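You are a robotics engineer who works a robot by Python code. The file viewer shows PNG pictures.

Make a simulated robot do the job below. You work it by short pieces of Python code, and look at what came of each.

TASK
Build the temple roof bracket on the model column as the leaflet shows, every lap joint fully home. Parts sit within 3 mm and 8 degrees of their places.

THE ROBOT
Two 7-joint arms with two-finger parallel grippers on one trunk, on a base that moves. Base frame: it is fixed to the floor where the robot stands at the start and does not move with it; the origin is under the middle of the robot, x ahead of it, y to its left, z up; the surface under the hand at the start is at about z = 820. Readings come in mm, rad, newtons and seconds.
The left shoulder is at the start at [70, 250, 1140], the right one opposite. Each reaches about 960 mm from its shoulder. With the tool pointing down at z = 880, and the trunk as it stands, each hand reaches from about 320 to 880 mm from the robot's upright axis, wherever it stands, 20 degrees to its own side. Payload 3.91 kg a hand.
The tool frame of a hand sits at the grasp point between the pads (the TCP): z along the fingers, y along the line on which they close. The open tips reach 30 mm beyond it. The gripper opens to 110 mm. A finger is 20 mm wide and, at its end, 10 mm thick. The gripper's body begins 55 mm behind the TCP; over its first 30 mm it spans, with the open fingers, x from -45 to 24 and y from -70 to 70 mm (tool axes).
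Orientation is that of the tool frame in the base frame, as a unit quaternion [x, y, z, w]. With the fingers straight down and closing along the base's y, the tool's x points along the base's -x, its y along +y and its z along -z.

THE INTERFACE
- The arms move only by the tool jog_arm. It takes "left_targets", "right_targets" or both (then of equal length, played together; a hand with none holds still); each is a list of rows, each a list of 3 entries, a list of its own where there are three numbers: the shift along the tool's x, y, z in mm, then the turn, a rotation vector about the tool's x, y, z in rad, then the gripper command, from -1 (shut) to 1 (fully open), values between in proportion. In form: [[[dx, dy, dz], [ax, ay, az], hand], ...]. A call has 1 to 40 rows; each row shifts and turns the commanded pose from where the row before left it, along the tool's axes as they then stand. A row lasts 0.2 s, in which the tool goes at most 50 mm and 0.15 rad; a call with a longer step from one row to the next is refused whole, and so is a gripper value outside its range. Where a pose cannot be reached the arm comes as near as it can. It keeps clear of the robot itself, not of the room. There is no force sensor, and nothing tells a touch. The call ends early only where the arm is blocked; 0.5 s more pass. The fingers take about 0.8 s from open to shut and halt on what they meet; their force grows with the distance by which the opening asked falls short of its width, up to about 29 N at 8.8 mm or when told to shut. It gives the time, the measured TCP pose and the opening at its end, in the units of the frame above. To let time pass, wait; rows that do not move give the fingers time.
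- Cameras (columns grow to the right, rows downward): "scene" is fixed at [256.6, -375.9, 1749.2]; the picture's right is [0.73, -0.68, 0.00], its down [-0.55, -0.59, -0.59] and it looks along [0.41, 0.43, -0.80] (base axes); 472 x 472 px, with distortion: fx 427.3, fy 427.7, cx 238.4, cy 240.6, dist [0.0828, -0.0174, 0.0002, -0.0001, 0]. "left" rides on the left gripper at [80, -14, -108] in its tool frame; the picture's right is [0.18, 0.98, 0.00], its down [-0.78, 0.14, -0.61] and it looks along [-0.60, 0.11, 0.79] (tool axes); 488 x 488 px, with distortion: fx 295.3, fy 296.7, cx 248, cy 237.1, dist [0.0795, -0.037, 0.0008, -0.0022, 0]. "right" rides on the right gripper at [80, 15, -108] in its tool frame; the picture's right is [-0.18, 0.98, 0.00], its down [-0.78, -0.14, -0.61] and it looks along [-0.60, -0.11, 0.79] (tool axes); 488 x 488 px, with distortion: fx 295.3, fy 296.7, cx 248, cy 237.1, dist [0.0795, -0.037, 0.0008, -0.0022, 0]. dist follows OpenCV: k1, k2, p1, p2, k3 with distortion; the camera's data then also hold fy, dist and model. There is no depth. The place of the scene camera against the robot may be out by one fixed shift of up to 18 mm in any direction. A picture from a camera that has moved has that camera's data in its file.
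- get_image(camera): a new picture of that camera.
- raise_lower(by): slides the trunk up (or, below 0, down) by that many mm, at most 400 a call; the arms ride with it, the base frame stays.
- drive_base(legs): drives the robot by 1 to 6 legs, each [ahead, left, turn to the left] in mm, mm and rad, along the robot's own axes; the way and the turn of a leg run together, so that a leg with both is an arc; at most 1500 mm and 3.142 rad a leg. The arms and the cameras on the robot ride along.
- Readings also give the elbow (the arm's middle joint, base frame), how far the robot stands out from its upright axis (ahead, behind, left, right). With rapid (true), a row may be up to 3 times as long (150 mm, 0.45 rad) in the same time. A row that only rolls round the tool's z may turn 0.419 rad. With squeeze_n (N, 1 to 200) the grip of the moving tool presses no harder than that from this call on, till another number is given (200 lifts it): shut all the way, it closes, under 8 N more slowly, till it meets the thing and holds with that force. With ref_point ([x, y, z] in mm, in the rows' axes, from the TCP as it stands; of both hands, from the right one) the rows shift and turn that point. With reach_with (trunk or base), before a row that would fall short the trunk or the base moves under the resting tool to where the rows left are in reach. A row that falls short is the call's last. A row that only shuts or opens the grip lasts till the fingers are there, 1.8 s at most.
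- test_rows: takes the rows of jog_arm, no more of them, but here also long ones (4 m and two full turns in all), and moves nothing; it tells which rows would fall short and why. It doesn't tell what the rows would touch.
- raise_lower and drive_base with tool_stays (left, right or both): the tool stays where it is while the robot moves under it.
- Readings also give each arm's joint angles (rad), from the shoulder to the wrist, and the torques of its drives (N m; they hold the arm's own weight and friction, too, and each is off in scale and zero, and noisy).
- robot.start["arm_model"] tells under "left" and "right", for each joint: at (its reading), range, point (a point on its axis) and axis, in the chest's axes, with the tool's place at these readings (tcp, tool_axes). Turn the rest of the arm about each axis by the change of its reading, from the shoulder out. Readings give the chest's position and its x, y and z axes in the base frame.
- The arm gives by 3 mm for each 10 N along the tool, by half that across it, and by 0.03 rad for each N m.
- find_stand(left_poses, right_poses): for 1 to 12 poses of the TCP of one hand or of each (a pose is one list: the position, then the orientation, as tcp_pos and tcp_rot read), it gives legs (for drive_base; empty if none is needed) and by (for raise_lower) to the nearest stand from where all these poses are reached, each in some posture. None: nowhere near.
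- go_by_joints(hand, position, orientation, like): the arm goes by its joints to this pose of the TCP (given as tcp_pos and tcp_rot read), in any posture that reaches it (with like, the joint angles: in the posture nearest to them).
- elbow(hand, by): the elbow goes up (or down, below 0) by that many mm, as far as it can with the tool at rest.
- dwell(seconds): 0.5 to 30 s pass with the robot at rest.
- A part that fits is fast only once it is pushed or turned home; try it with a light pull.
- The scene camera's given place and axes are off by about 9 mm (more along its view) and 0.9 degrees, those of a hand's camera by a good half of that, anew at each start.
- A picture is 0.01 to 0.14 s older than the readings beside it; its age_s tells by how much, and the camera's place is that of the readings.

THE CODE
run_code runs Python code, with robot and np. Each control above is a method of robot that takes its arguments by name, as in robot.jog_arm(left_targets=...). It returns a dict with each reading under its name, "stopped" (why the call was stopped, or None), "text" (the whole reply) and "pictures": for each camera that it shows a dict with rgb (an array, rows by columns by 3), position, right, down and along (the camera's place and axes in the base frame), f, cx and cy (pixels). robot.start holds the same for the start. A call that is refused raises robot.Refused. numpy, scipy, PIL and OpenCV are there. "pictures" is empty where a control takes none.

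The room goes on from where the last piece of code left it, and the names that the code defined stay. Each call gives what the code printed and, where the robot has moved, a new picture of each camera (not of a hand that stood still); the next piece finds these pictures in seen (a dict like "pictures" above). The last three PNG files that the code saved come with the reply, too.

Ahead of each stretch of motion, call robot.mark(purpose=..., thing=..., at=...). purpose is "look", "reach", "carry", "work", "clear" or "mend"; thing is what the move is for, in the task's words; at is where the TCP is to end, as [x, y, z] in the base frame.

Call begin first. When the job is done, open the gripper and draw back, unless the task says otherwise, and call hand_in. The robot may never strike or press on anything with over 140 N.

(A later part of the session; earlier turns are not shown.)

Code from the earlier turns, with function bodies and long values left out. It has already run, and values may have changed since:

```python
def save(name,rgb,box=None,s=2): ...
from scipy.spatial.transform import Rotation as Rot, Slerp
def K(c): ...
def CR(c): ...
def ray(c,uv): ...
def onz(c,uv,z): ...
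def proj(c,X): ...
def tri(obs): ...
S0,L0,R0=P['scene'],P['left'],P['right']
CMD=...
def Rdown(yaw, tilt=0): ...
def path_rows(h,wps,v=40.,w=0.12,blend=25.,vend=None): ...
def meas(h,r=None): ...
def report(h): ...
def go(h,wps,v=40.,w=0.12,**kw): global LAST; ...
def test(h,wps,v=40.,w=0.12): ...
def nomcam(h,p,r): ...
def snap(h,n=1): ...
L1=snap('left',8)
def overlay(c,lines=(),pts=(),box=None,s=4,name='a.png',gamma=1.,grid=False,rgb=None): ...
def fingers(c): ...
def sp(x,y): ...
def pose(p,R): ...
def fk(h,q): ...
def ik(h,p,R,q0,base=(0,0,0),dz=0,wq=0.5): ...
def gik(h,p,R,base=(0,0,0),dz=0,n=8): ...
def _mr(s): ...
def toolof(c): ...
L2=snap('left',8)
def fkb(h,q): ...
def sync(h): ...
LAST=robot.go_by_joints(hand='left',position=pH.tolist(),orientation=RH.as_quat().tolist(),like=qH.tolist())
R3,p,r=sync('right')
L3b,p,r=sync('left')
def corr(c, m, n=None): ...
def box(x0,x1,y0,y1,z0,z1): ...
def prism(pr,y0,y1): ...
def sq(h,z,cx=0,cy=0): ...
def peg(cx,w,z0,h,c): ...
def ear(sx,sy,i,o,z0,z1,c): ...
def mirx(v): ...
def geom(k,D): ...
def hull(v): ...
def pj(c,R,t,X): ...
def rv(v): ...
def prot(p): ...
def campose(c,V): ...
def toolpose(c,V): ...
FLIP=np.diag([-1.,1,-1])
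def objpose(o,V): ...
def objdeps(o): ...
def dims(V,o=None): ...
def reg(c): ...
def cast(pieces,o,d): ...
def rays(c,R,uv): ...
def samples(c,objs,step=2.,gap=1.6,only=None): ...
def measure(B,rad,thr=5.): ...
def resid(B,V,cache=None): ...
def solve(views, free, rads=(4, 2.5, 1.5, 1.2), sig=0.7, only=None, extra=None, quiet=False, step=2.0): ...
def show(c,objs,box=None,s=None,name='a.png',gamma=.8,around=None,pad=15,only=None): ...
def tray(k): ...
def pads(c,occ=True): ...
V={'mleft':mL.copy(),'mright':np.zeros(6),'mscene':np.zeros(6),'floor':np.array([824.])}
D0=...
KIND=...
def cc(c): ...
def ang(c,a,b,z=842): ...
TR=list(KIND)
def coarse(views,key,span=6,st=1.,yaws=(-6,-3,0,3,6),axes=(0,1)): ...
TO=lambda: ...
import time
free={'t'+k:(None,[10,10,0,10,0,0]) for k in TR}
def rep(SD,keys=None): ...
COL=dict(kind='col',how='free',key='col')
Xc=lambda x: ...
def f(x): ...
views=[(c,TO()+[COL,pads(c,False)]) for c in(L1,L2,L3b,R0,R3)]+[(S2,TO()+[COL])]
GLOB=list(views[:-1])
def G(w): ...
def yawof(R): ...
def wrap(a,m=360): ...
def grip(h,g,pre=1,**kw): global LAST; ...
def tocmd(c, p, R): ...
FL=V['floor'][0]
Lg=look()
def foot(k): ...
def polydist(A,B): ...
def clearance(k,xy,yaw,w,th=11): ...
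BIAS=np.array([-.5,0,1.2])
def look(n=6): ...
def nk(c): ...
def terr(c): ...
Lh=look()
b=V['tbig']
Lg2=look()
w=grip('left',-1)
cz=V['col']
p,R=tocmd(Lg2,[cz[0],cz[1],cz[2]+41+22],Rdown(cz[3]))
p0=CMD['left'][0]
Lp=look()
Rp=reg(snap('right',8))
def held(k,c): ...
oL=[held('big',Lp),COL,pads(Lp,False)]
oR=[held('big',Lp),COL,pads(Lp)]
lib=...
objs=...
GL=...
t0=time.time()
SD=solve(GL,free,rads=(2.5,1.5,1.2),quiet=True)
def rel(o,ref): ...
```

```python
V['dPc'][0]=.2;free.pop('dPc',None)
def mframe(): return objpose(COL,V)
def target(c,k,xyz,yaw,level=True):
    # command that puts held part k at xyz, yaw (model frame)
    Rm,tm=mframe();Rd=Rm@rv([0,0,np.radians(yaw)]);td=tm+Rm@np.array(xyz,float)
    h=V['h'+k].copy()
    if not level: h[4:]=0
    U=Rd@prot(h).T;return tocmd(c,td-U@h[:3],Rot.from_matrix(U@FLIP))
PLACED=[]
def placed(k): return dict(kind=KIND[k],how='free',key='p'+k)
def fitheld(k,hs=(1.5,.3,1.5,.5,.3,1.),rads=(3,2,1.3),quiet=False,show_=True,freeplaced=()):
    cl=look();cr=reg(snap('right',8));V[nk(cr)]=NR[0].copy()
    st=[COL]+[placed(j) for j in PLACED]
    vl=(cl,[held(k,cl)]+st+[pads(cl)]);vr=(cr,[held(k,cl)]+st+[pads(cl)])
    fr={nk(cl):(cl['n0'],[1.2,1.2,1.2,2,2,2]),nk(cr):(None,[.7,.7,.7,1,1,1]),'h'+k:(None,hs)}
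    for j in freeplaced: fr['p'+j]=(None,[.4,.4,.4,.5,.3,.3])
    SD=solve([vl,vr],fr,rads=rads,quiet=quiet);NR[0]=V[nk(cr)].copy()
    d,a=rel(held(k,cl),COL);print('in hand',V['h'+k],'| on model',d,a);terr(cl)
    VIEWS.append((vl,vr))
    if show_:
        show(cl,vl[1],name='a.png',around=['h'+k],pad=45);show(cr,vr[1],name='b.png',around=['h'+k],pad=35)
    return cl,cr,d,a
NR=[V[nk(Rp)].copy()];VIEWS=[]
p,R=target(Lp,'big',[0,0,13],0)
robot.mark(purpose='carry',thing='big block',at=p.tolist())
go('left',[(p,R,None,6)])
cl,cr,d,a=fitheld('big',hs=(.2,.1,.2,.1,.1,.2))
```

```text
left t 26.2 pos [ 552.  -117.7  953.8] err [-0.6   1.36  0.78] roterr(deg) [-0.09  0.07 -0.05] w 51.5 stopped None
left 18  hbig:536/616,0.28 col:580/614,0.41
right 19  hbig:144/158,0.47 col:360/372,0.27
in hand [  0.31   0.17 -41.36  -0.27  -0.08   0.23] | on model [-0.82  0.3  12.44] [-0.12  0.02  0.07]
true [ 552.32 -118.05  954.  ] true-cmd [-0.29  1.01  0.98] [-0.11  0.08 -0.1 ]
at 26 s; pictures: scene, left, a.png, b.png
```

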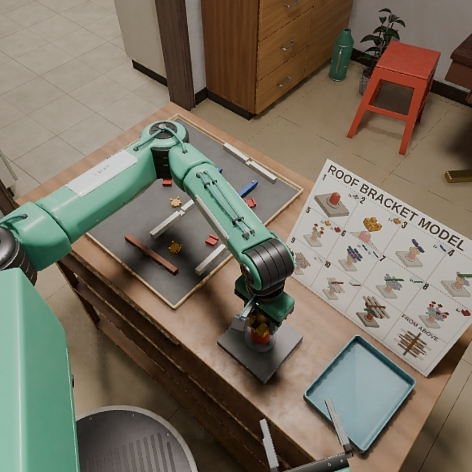

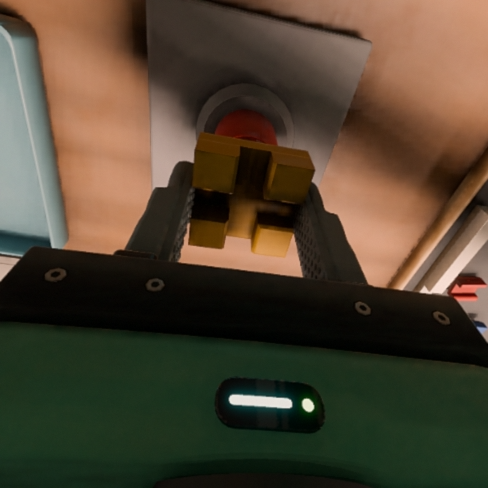

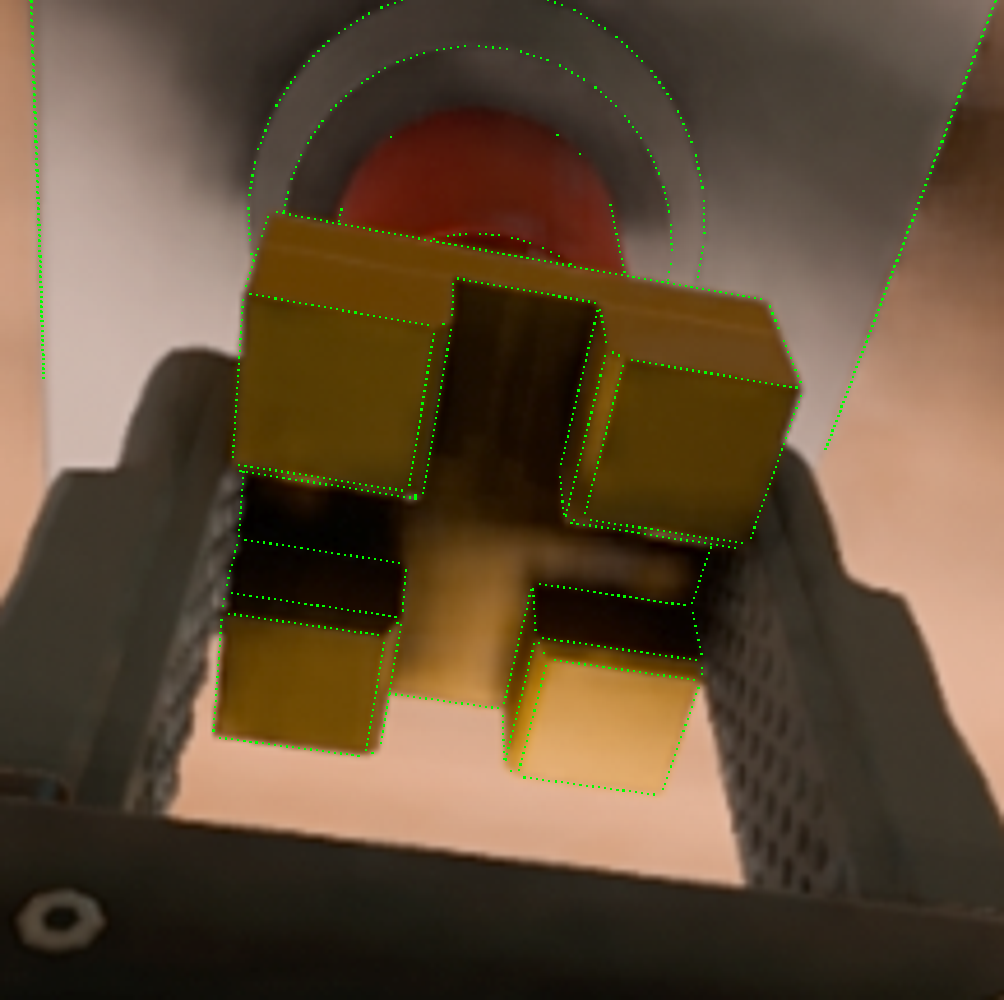

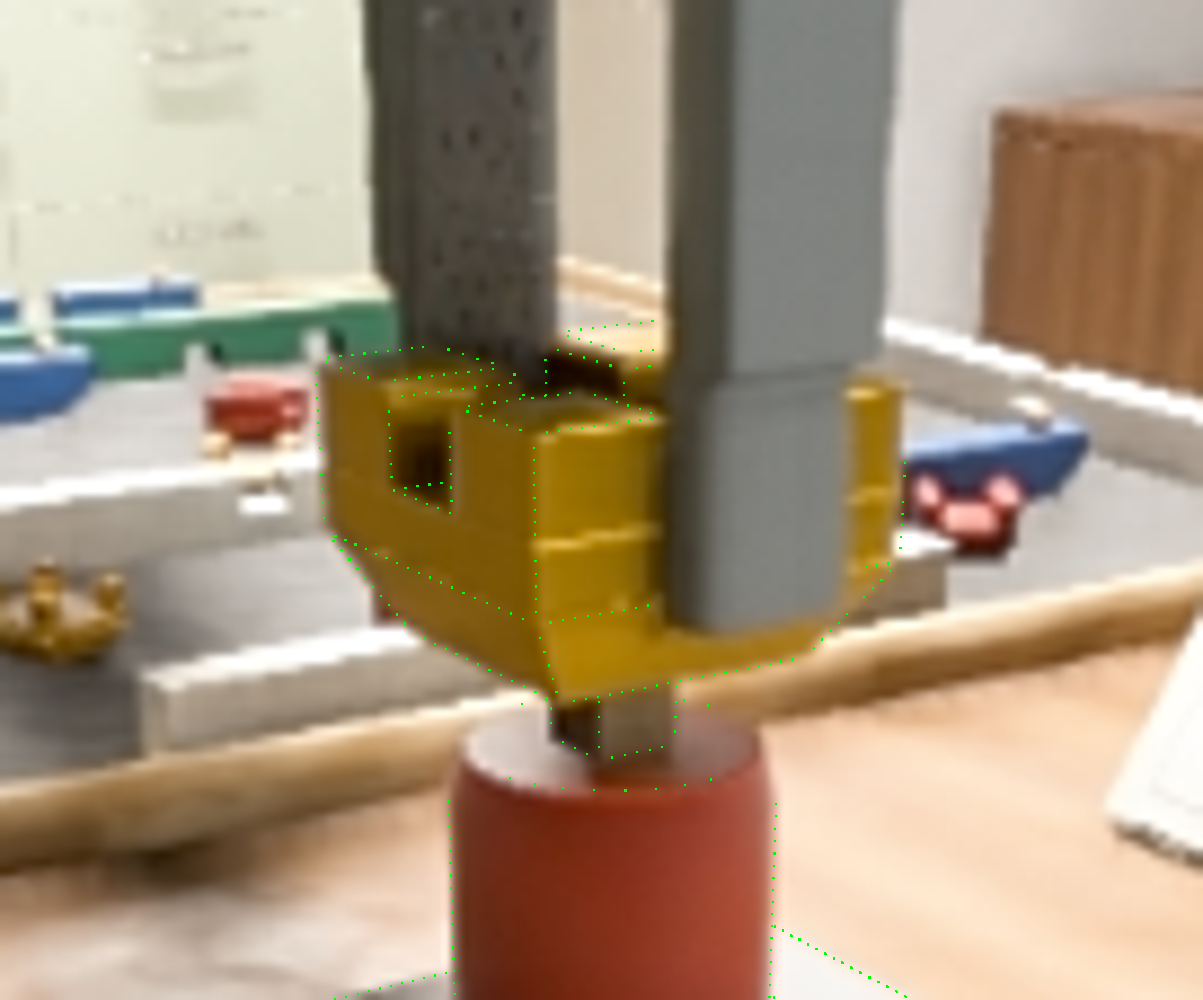

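```python
p,R=target(cl,'big',[-.25,.1,-2],0)
robot.mark(purpose='work',thing='big block onto the column peg',at=p.tolist())
go('left',[([p[0],p[1],CMD['left'][0][2]-1.5],R,None,3),(p,R,None,4)])
cl,cr,d,a=fitheld('big',hs=(.5,.1,1,.3,.1,.5),rads=(4,3,2,1.3));print(LAST['left_joint torques'])
```

```text
left t 27.6 pos [ 554.1 -119.   939.5] err [0.92 0.29 0.92] roterr(deg) [-0.09 -0.03  0.02] w 51.5 stopped None
left 20  hbig:528/615,0.32 col:607/622,0.39
right 21  hbig:132/146,0.43 col:338/352,0.24
in hand [  0.24   0.18 -41.35  -0.26  -0.07   0.41] | on model [ 0.08 -0.05 -0.78] [0.01 0.09 0.09]
true [ 553.25 -118.4   940.77] true-cmd [0.07 0.89 2.19] [-0.11  0.   -0.02]
[19.31, 1.09, 13.03, 0.28, -0.11, 0.19, 0.17]
at 28 s; pictures: scene, left, a.png, b.png
```

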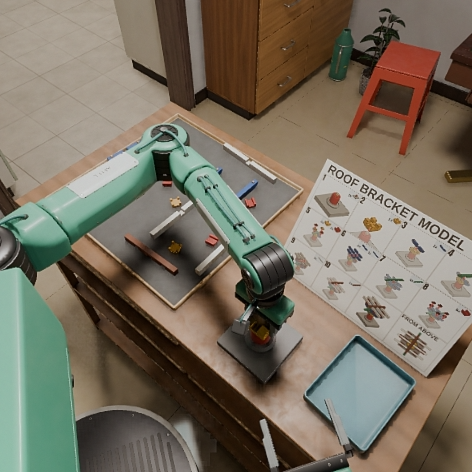

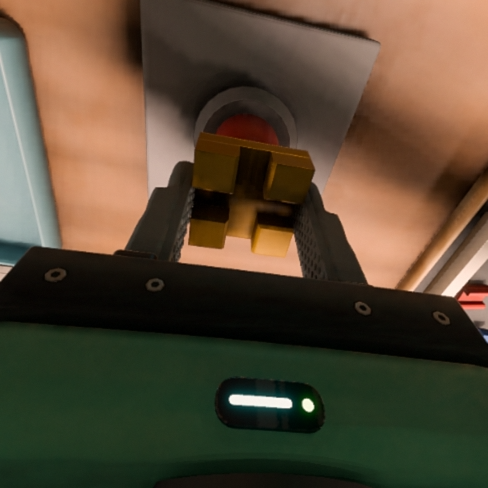

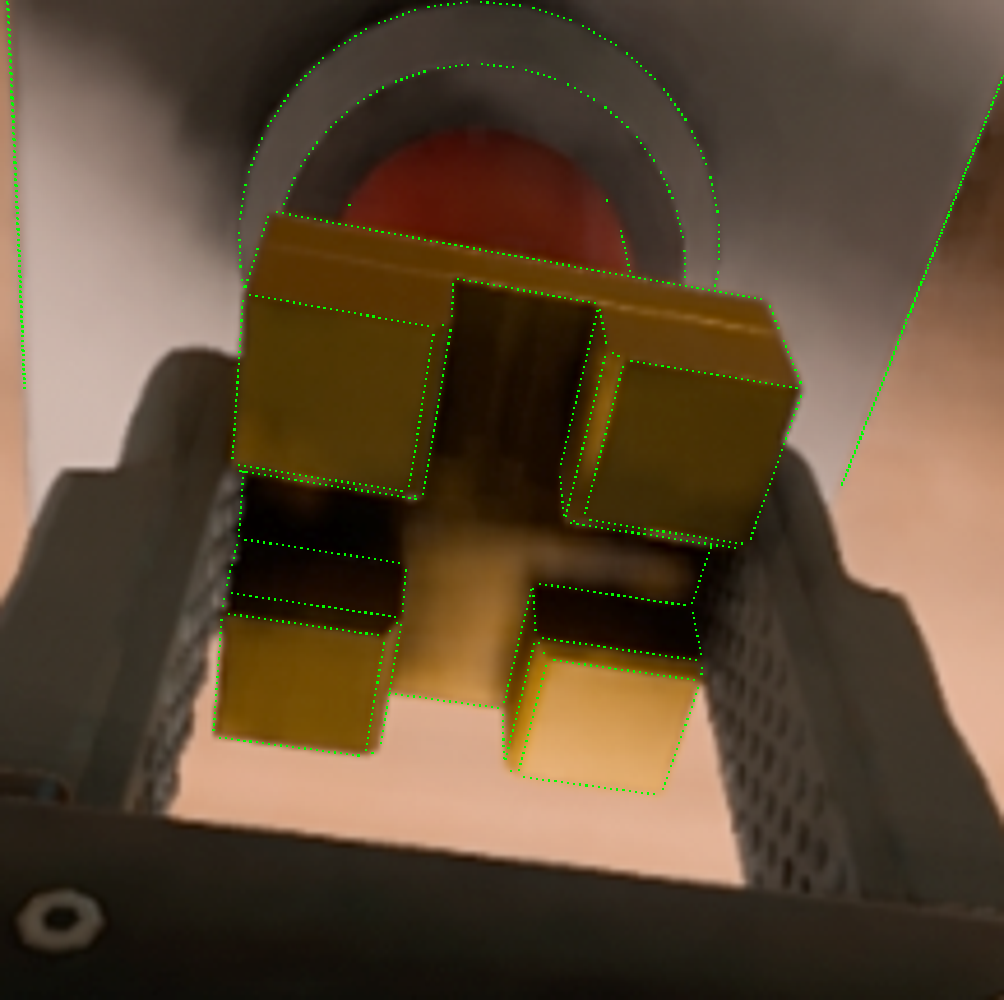

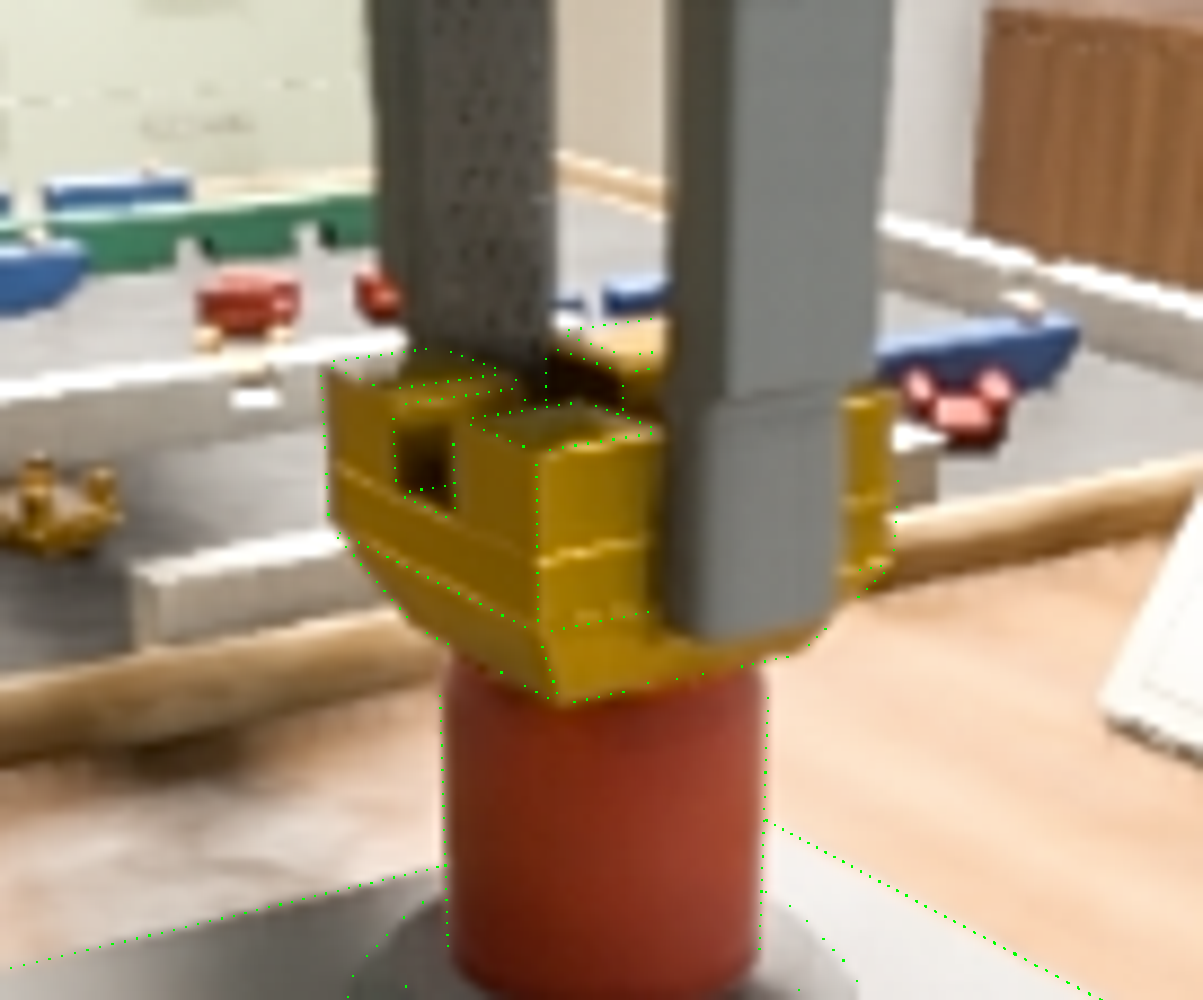

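```python
pS,RS=CMD['left'][0].copy(),CMD['left'][1];dS=d.copy()
robot.mark(purpose='work',thing='big block: press home, light pull',at=(pS+[0,0,3]).tolist())
go('left',[(pS+[0,0,-3.5],RS,None,2)]);print(LAST['left_joint torques'])
cl,cr,d,a=fitheld('big',hs=(.5,.1,1,.3,.1,.5),show_=False,quiet=True)
go('left',[(pS+[0,0,3.2],RS,None,3)]);print(LAST['left_joint torques'])
cl,cr,d,a=fitheld('big',hs=(.5,.1,1,.3,.1,.5),quiet=True)
```

```text
left t 28.5 pos [ 554.1 -119.   939.5] err [0.92 0.29 4.42] roterr(deg) [-0.09 -0.03  0.02] w 51.5 stopped None
[16.16, 0.13, 9.25, -0.33, -0.25, 0.25, 0.12]
in hand [  0.23   0.19 -41.35  -0.24  -0.06   0.47] | on model [ 0.03 -0.11 -1.04] [-0.01  0.15  0.11]
true [ 553.22 -118.45  940.51] true-cmd [0.04 0.84 5.43] [-0.14 -0.01 -0.02]
left t 29.5 pos [ 554.1 -118.9  939.4] err [ 0.92  0.39 -2.38] roterr(deg) [0.02 0.09 0.02] w 51.5 stopped None
[22.23, 0.39, 15.62, 0.18, -0.06, -0.05, 0.21]
in hand [  0.21   0.18 -41.31  -0.26  -0.05   0.4 ] | on model [ 0.11 -0.09 -0.09] [0.12 0.17 0.1 ]
true [ 553.4  -118.5   941.42] true-cmd [ 0.21  0.79 -0.36] [-0.02  0.09 -0.01]
at 30 s; pictures: scene, a.png, b.png
```

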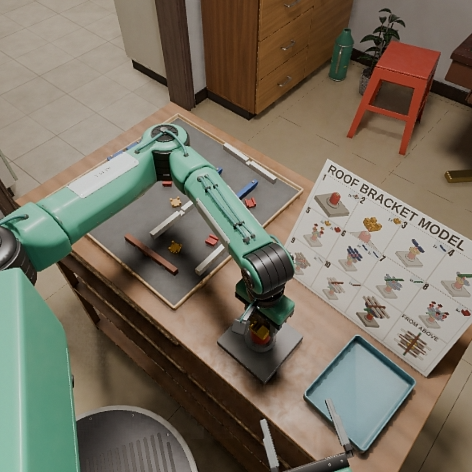

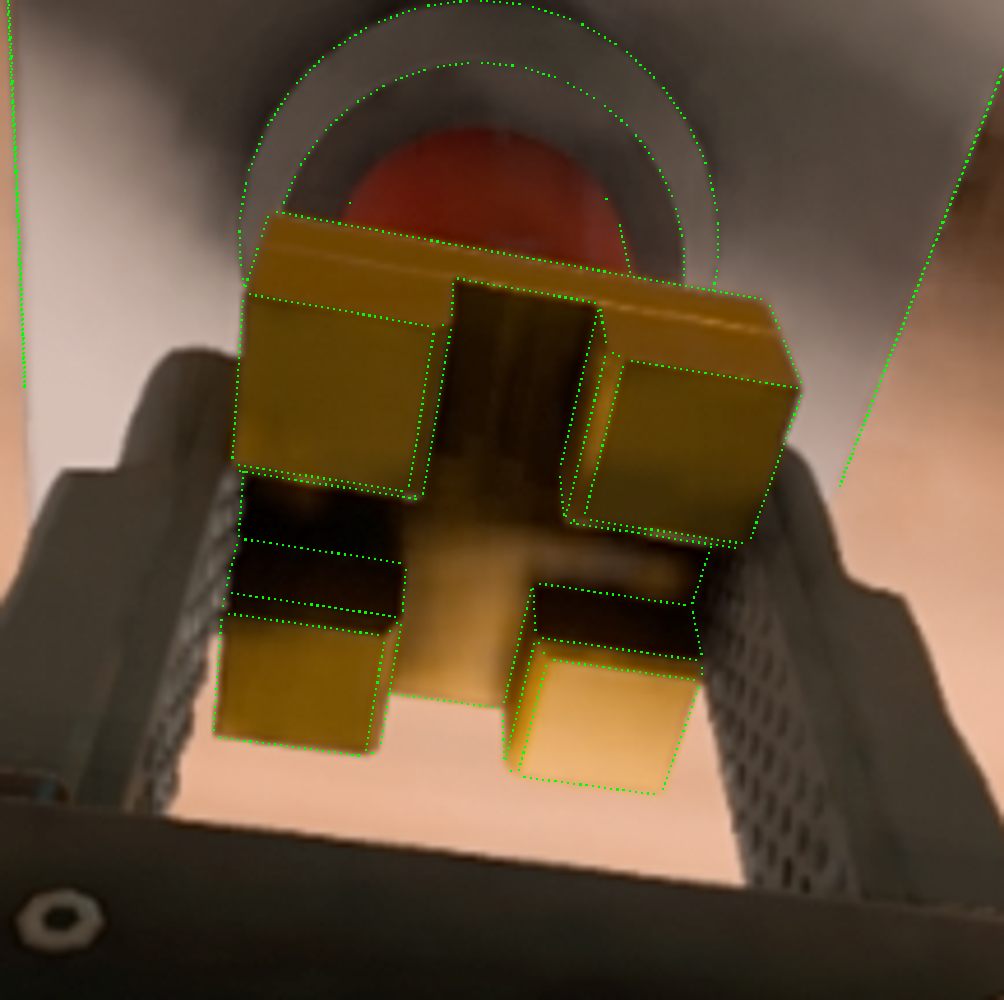

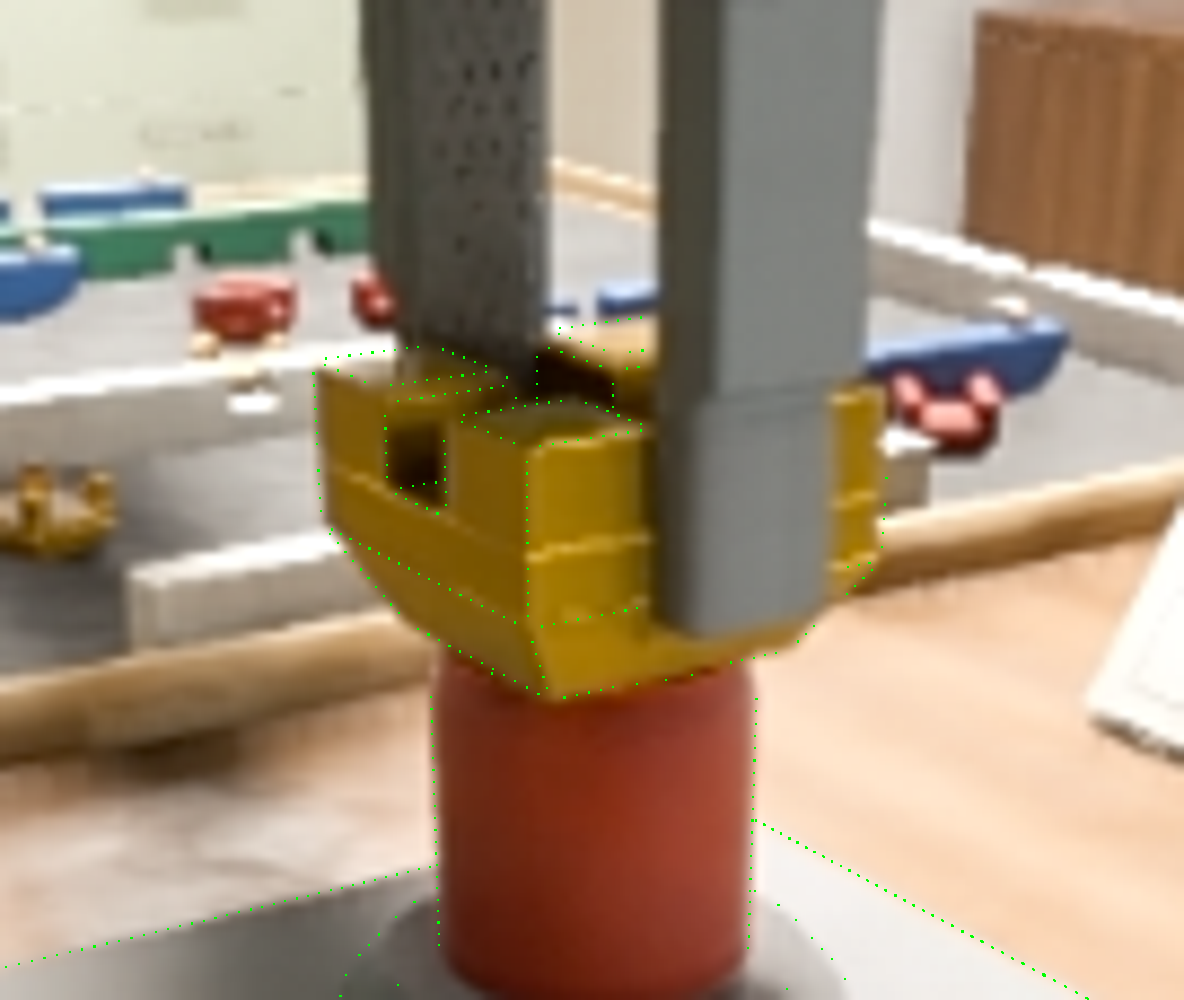

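```python
go('left',[(pS+[0,0,5.7],RS,None,3)]);print(LAST['left_joint torques'])
cl,cr,d,a=fitheld('big',hs=(.5,.1,1,.3,.1,.5),quiet=True)
```

```text
left t 30.1 pos [ 553.9 -118.6  944.3] err [0.72 0.69 0.02] roterr(deg) [0.02 0.09 0.02] w 51.5 stopped None
[22.07, 1.07, 15.16, 0.25, -0.06, -0.04, 0.17]
in hand [  0.23   0.18 -41.32  -0.27  -0.06   0.4 ] | on model [ 0.04 -0.03  2.89] [0.05 0.17 0.07]
true [ 553.29 -118.39  944.42] true-cmd [0.1  0.9  0.14] [-0.09  0.08 -0.03]
at 30 s; pictures: scene, left, a.png, b.png
```

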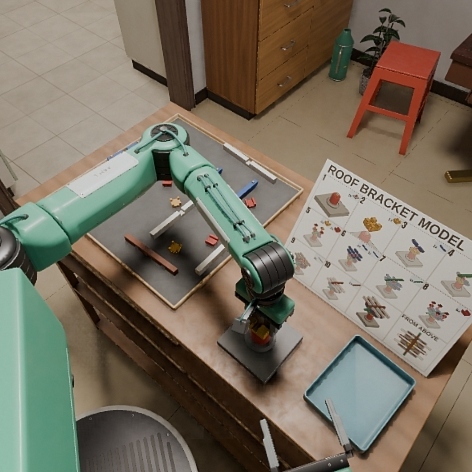

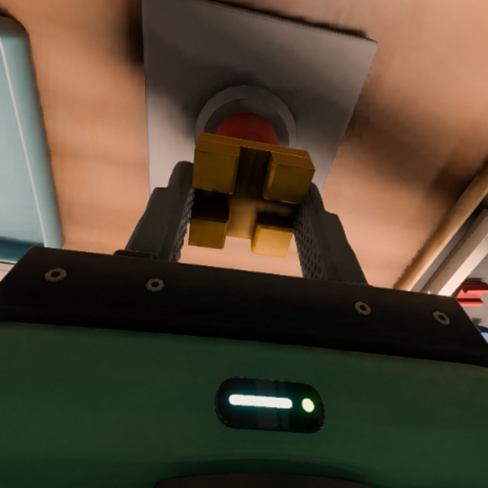

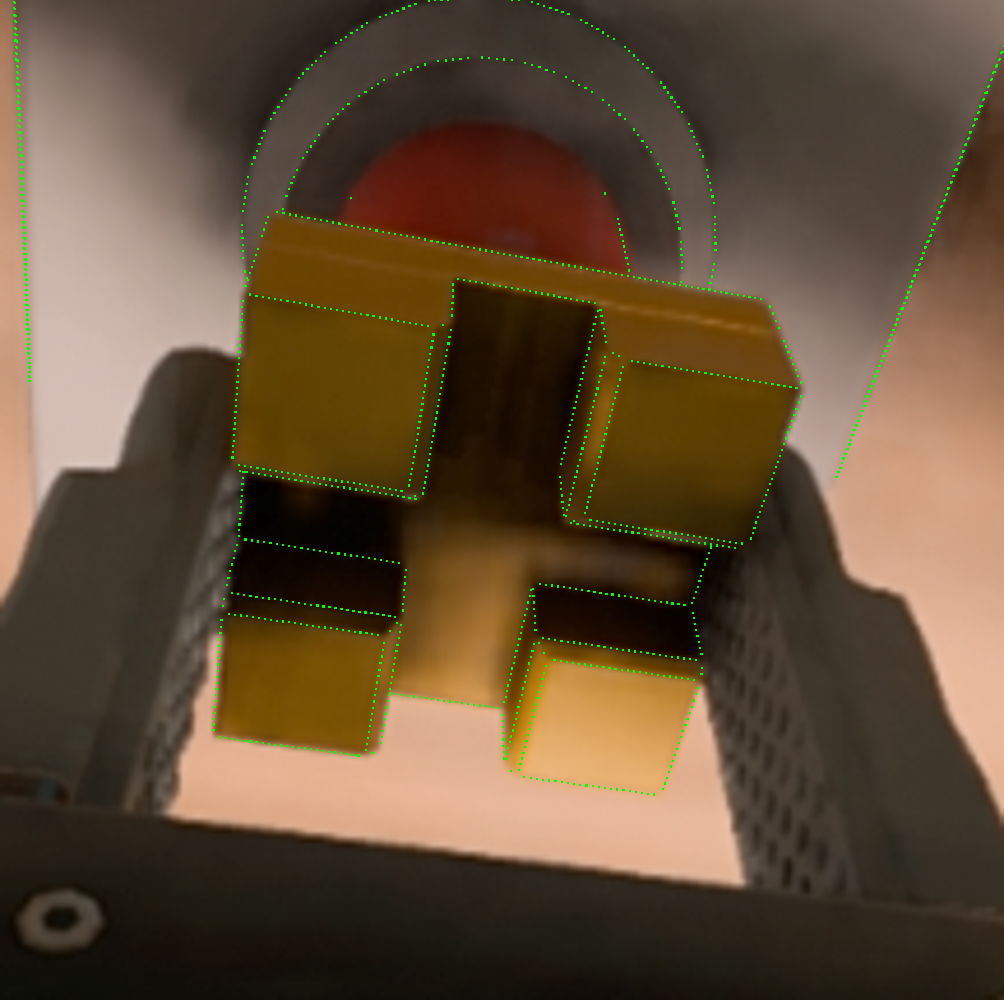

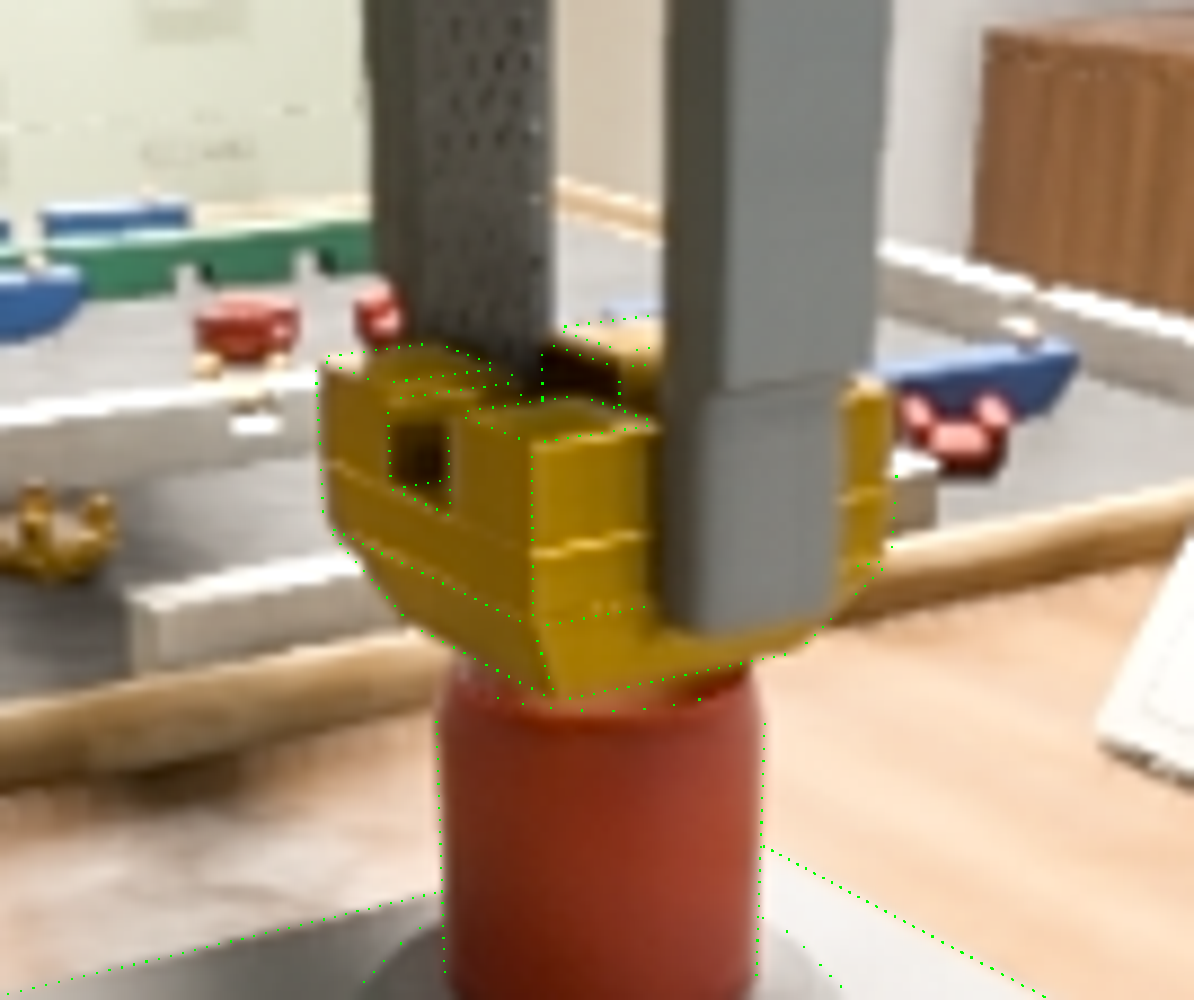

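```python
robot.mark(purpose='work',thing='big block: seat on the column',at=(pS+[0,0,-.5]).tolist())
go('left',[(pS+[0,0,-.5],RS,None,3)])
# the block's true underside is 0.8 mm above the fitted origin
for k in('Bt','Bf','Bh'): V['d'+k][0]-=.85
V['hbig'][2]+=.85
def setplaced(k,xyz,yaw):
    Rm,tm=mframe();V['p'+k]=np.r_[tm+Rm@np.array(xyz,float),V['col'][3]+yaw,0,0]
    if k not in PLACED: PLACED.append(k)
    if k in TR: TR.remove(k)
setplaced('big',[0,0,0],0)
GW=dict(big=52,red=26,yel=26)
def gw(k): return GW.get(KIND[k],14)
def release(k,extra=9):
    robot.mark(purpose='clear',thing=NAME[KIND[k]],at=CMD['left'][0].tolist())
    grip('left',G(gw(k)+extra))
NAME=dict(big='big block',blue='short blue arm',blueL='long blue arm',green='green arm',beak='green beak arm',red='small red block',yel='small yellow block',white='white beam',brown='brown beam')
GR={}
def grasp_pose(k):
    g=GR[k];t=V['t'+k];yaw=t[3]+g['dy'];u=np.array([np.cos(np.radians(yaw)),np.sin(np.radians(yaw)),0])
    return np.array([t[0],t[1],V['floor'][0]+30+g['tip']])+g['off']*u,Rdown(yaw),yaw
def bias(p,R): return np.array(p)-[-.7,0,.8],Rot.from_rotvec(np.radians([0,-.22,-.1]))*R
def midvia(a,b,z):
    m=(a+b)/2;sh=np.array([212,190.]);d=m[:2]-sh
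    # keep the wrist at least 350 mm from the shoulder
    e=(b-a)[:2];t=np.clip((sh-a[:2])@e/(e@e),0,1);q=a[:2]+t*e;d=q-sh
    if np.linalg.norm(d)<345 and .15<t<.85: return [np.r_[sh+d/np.linalg.norm(d)*350,z]],t
    return [],0
def approach(k,dy,off,tip,wo,up=35,hov=30,fit=True):
    GR[k]=dict(dy=dy,off=off,tip=tip,wo=wo);pg,Rg,yaw=grasp_pose(k)
    print('finger clearance',clearance(k,pg[:2],yaw,wo),'yaw',round(yaw,1))
    p,R=bias(pg+[0,0,hov],Rg);p0,R0_=CMD['left'][:2];p1=p0+[0,0,up];p2=p+[0,0,25]
    via,t=midvia(p1,p2,0);sl=Slerp([0,1],Rot.concatenate([R0_,R]))
    if not via:
        t=min(.5,170/np.linalg.norm(p2-p1));via=[p1+(p2-p1)*t]
    via[0][2]=max(p1[2]-5,p2[2])
    robot.mark(purpose='reach',thing=NAME[KIND[k]],at=p.tolist())
    go('left',[(p0+[0,0,up*.55],None,None,14),(p1,None,None,25),(via[0],sl(t)),(p2,R,G(wo)),(p,R,G(wo),18)],v=48,w=.14)
    return fittray(k)
TV=[]
def fittray(k,rads=(5,3,2,1.3),show_=True):
    c=look();objs=TO()+[pads(c)];old=V['t'+k].copy()
    fr={nk(c):(c['n0'],[.8,.8,.7,2,2,2])};fr.update({'t'+j:(None,[.7,.7,0,.7,0,0]) for j in TR});fr['t'+k]=(None,[2,2,0,3,0,0])
    SD=solve([(c,objs)],fr,rads=rads);terr(c);print(k,V['t'+k][[0,1,3]],'moved',(V['t'+k]-old)[[0,1,3]]);TV.append((c,objs))
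    if show_: show(c,objs,name='a.png')
    return c
release('big',12)
ch=approach('blueB',0,39,5,30,up=45)
```

```text
left t 31.1 pos [ 553.7 -119.9  939.7] err [ 0.52 -0.61  1.62] roterr(deg) [-0.09 -0.03  0.02] w 51.5 stopped None
left t 31.7 pos [ 554.7 -119.9  937.2] err [ 1.52 -0.61 -0.88] roterr(deg) [ 0.03 -0.03  0.02] w 64.5 stopped None
finger clearance [(np.float64(47.3), 'r4'), (np.float64(16.5), 'beak')] yaw 5.2
left t 36.7 pos [641.6 486.6 888.9] err [ 0.07  1.86 -0.81] roterr(deg) [-0.11  0.1   0.07] w 29.6 stopped None
left 28  tblueA:168/174,0.29 tblueB:281/285,0.43 tbeak:84/86,0.23 ty1:8/8,0.13 tr3:216/237,0.49 tr4:127/128,0.32
true [640.93 485.63 889.72] true-cmd [-0.6   0.88  0.01] [-0.12  0.07  0.03]
blueB [602.31 481.11   5.36] moved [ 0.33 -0.1   0.17]
at 37 s; pictures: scene, left, a.png
```

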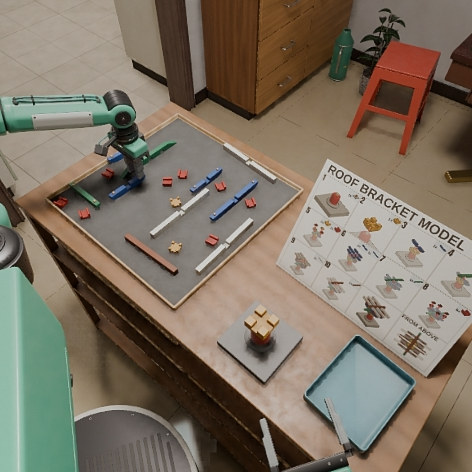

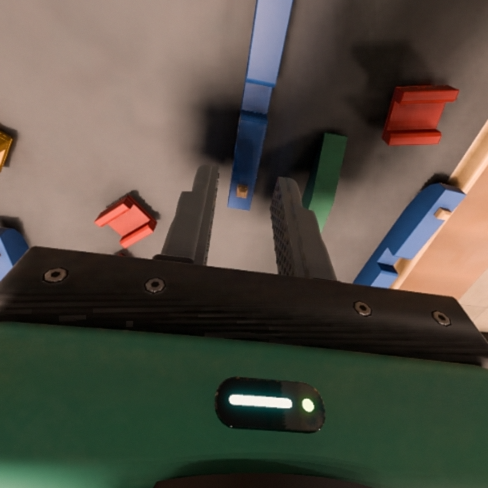

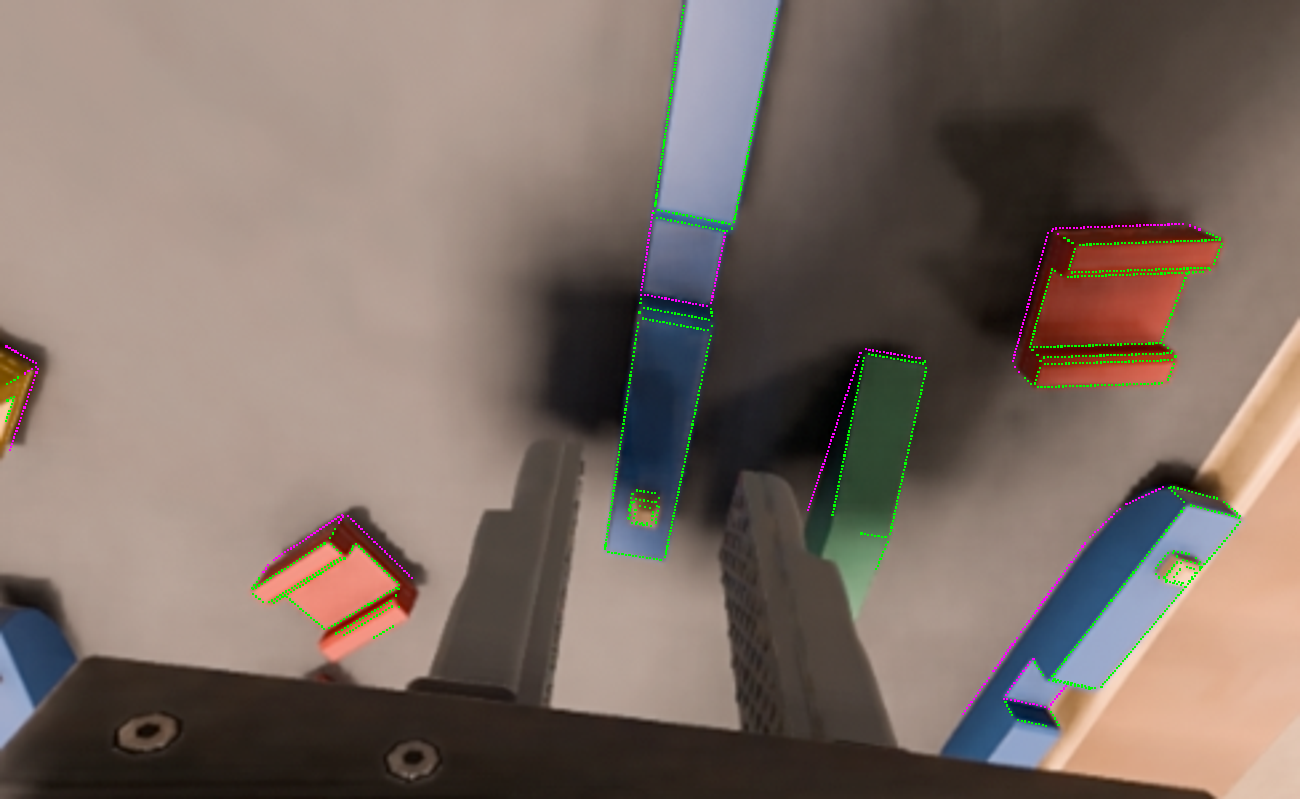

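```python
lib=lib.replace("box(-45,27,-85,85,-90,-54)","box(-45,25,-85,85,-90,-54.5)").replace("            w=w*np.where(low,","            low&=~((np.abs(Xl[:,0])<9)&(Xl[:,2]>5)&(o['kind'] in('blue','blueL')))\n            w=w*np.where(low,");exec(lib)
def grab(k,c):
    pg,Rg,yaw=grasp_pose(k);p,R=tocmd(c,pg,Rg)
    robot.mark(purpose='reach',thing=NAME[KIND[k]],at=p.tolist())
    go('left',[(p,R,None,12)])
    c2=look(2);objs=TO()+[pads(c2)];old=V['t'+k].copy()
    fr={nk(c2):(c2['n0'],[.8,.8,.7,2,2,2])};Bs=[measure(B,2.5) for B in samples(c2,objs,only=['t'+k])]
    solve([(c2,objs)],fr,rads=(4,2.5,1.5),quiet=True);terr(c2)
    B=[measure(B,1.5) for B in samples(c2,objs,only=['t'+k])][0];fr_=(B['w']>0).sum()/(B['w0']>0).sum();print('edges found',round(fr_,2));TV.append((c2,objs))
    if fr_<.55: show(c2,objs);raise RuntimeError('part not where expected')
    w=grip('left',-1)
    assert gw(k)-4<w<gw(k)+1.5,'width'
    Rt,pt=toolpose(c2,V);U=Rt@FLIP;Ro,to=objpose(tray(k),V);d=U.T@(to-pt);tl=np.degrees(Rot.from_matrix(U.T@rv([0,0,np.radians(yaw)])).as_rotvec())
    V['h'+k]=np.array([d[0],.15,d[2],-GR[k]['dy']+.2,0,tl[1]]);TR.remove(k);print('expected in hand',V['h'+k]);return c2
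EM=[np.array([.2,.8,1.2]),Rot.from_rotvec(np.radians([-.05,.08,-.1]))]
def carry(k,xyz,yaw,lift=45,over=25,zc=None):
    Rm,tm=mframe();Rd=Rm@rv([0,0,np.radians(yaw)]);h=V['h'+k];U=Rd@prot(h).T
    p=tm+Rm@np.array(xyz,float)-U@h[:3]-EM[0];R=EM[1].inv()*Rot.from_matrix(U@FLIP)
    p0,R0_=CMD['left'][:2];p1=p0+[0,0,lift];p2=p+[0,0,over]
    via,t=midvia(p1,p2,0);sl=Slerp([0,1],Rot.concatenate([R0_,R]))
    if not via or np.linalg.norm((via[0]-p2)[:2])<200:
        t=max(.4,1-240/np.linalg.norm(p2-p1));q=p1+(p2-p1)*t
        d=q[:2]-[212,190.];q[:2]=[212,190.]+d*max(1,350/np.linalg.norm(d));via=[q]
    via[0][2]=p2[2]+5
    robot.mark(purpose='carry',thing=NAME[KIND[k]],at=p.tolist())
    go('left',[(p0+[0,0,lift*.5],None,None,15),(p1,None,None,30),(via[0],sl(t)),(p2,R),(p,R,None,14)],v=48,w=.14)
    print('joints',LAST['left_joint angles'])
c2=grab('blueB',ch)
carry('blueB',[0,0,39],-90)
cl,cr,d,a=fitheld('blueB',hs=(1,.3,1,.6,.3,1.),rads=(5,3,2,1.3),freeplaced=['big']);print(rel(placed('big'),COL))
```

```text
left t 38.0 pos [641.1 484.2 860.6] err [-0.64  0.33  0.11] roterr(deg) [-0.35  0.06  0.18] w 29.6 stopped None
true [640.87 484.34 860.84] true-cmd [-0.87  0.47  0.35] [-0.32  0.1   0.24]
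edges found 0.97
left t 38.5 pos [641.3 484.2 860.2] err [-0.44  0.33 -0.29] roterr(deg) [-0.46  0.05  0.18] w 12.9 stopped None
expected in hand [-38.66   0.15 -35.36   0.2    0.    -0.04]
left t 43.6 pos [ 557.8 -157.1  972.9] err [ 0.84  0.3  -0.44] roterr(deg) [-0.09  0.08  0.01] w 12.9 stopped None
joints [1.536, 0.52, -1.463, 1.887, 1.569, -1.663, 0.311]
left 30  hblueB:366/420,0.34 col:536/541,0.57 pbig:390/459,0.23
right 31  hblueB:118/125,0.41 col:339/352,0.24 pbig:184/199,0.57
in hand [-38.05   0.24 -35.65  -0.32  -0.07  -0.29] | on model [ 0.86 -0.31 38.13] [ -0.45  -0.16 -90.58]
true [ 557.92 -156.13  974.05] true-cmd [0.96 1.27 0.71] [-0.21  0.19 -0.16]
(array([-0.4 , -0.44,  0.53]), array([ 0.14, -0.04,  0.04]))
at 44 s; pictures: scene, left, a.png, b.png
```

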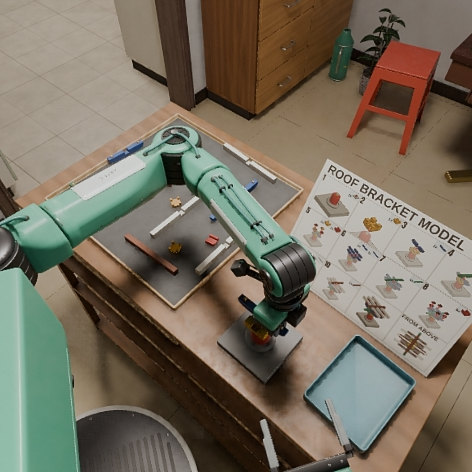

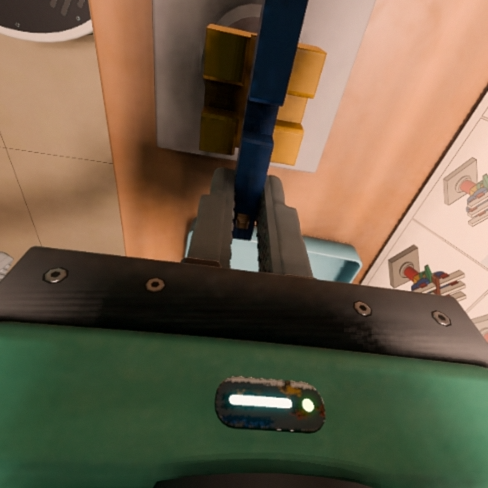

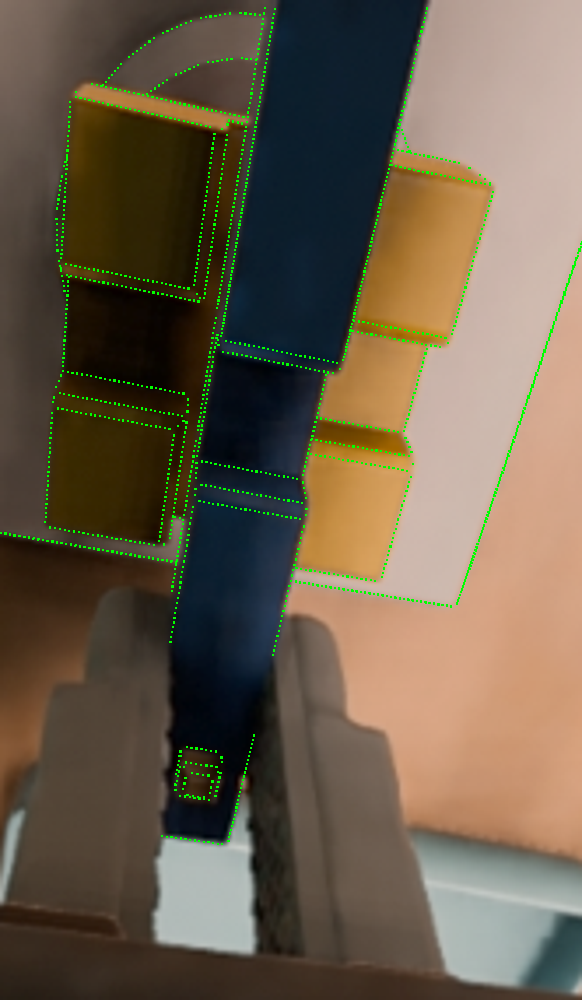

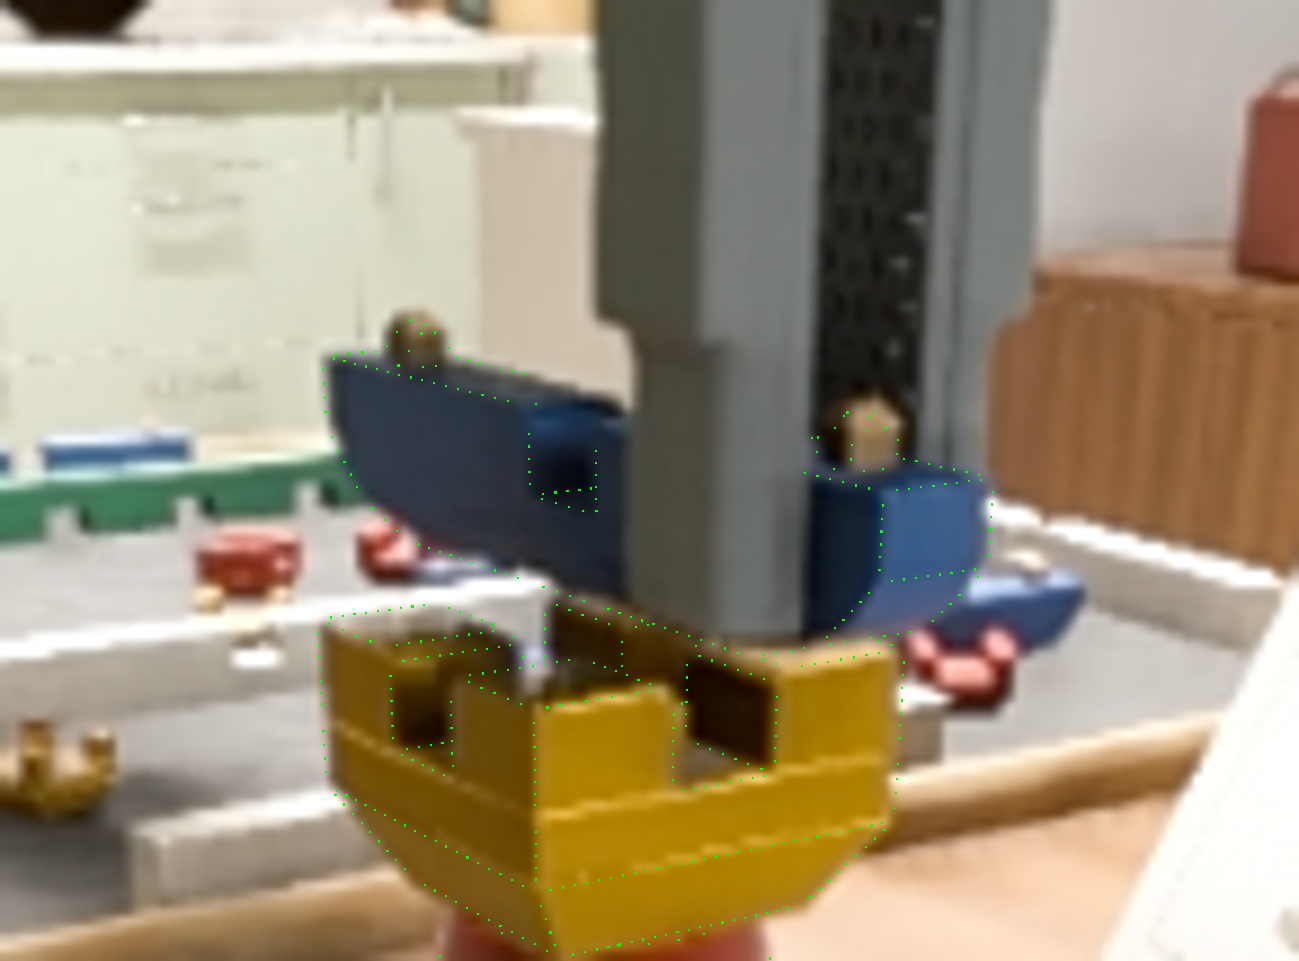

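```python
lib=lib.replace("*B['c'].get('wt',1.)","*B['c'].get('wt',1.)*(B['o'].get('wt',1.) if B['c']['h']=='left' else 1.)");exec(lib);COL['wt']=.15
def target(c,k,xyz,yaw,ref=None,level=True):
    Rm,tm=mframe()
    if ref:
        pr=V['p'+ref];n=round(wrap(pr[3]-V['col'][3])/90);Rm=rv([0,0,np.radians(pr[3]-90*n)]);tm=pr[:3]
    Rd=Rm@rv([0,0,np.radians(yaw)]);td=tm+Rm@np.array(xyz,float)
    h=V['h'+k].copy();h[4]*=.5
    U=Rd@prot(h).T;return tocmd(c,td-U@h[:3],Rot.from_matrix(U@FLIP))
def lower(k,p,R,first=3.,v=4.,purpose='carry'):
    robot.mark(purpose=purpose,thing=NAME[KIND[k]],at=p.tolist());z0=CMD['left'][0][2]
    w=[([p[0],p[1],z0-first],R,None,3)] if z0-first>p[2]+.5 else []
    go('left',w+[(p,R,None,v)])
p,R=target(cl,'blueB',[0,0,22.2],-90,ref='big')
lower('blueB',p,R)
cl,cr,d,a=fitheld('blueB',hs=(.3,.1,.3,.3,.1,.3),freeplaced=['big']);print(rel(held('blueB',cl),placed('big')),rel(placed('big'),COL))
```

```text
left t 45.1 pos [ 555.7 -157.2  956.6] err [-0.36  0.66 -1.08] roterr(deg) [-0.15 -0.12 -0.13] w 12.9 stopped None
left 32  hblueB:318/379,0.47 col:530/542,0.58 pbig:440/518,0.28
right 33  hblueB:93/109,0.44 col:345/352,0.26 pbig:134/144,0.49
in hand [-38.08   0.2  -35.46  -0.32  -0.06  -0.3 ] | on model [-0.96 -0.81 23.74] [  0.19  -0.12 -90.  ]
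true [ 556.38 -157.1   959.17] true-cmd [0.32 0.76 1.49] [-0.12 -0.03 -0.2 ]
(array([-0.45, -0.27, 23.2 ]), array([ -0.05,  -0.03, -90.04])) (array([-0.43, -0.51,  0.54]), array([ 0.1 , -0.21,  0.04]))
at 45 s; pictures: scene, left, a.png, b.png
```

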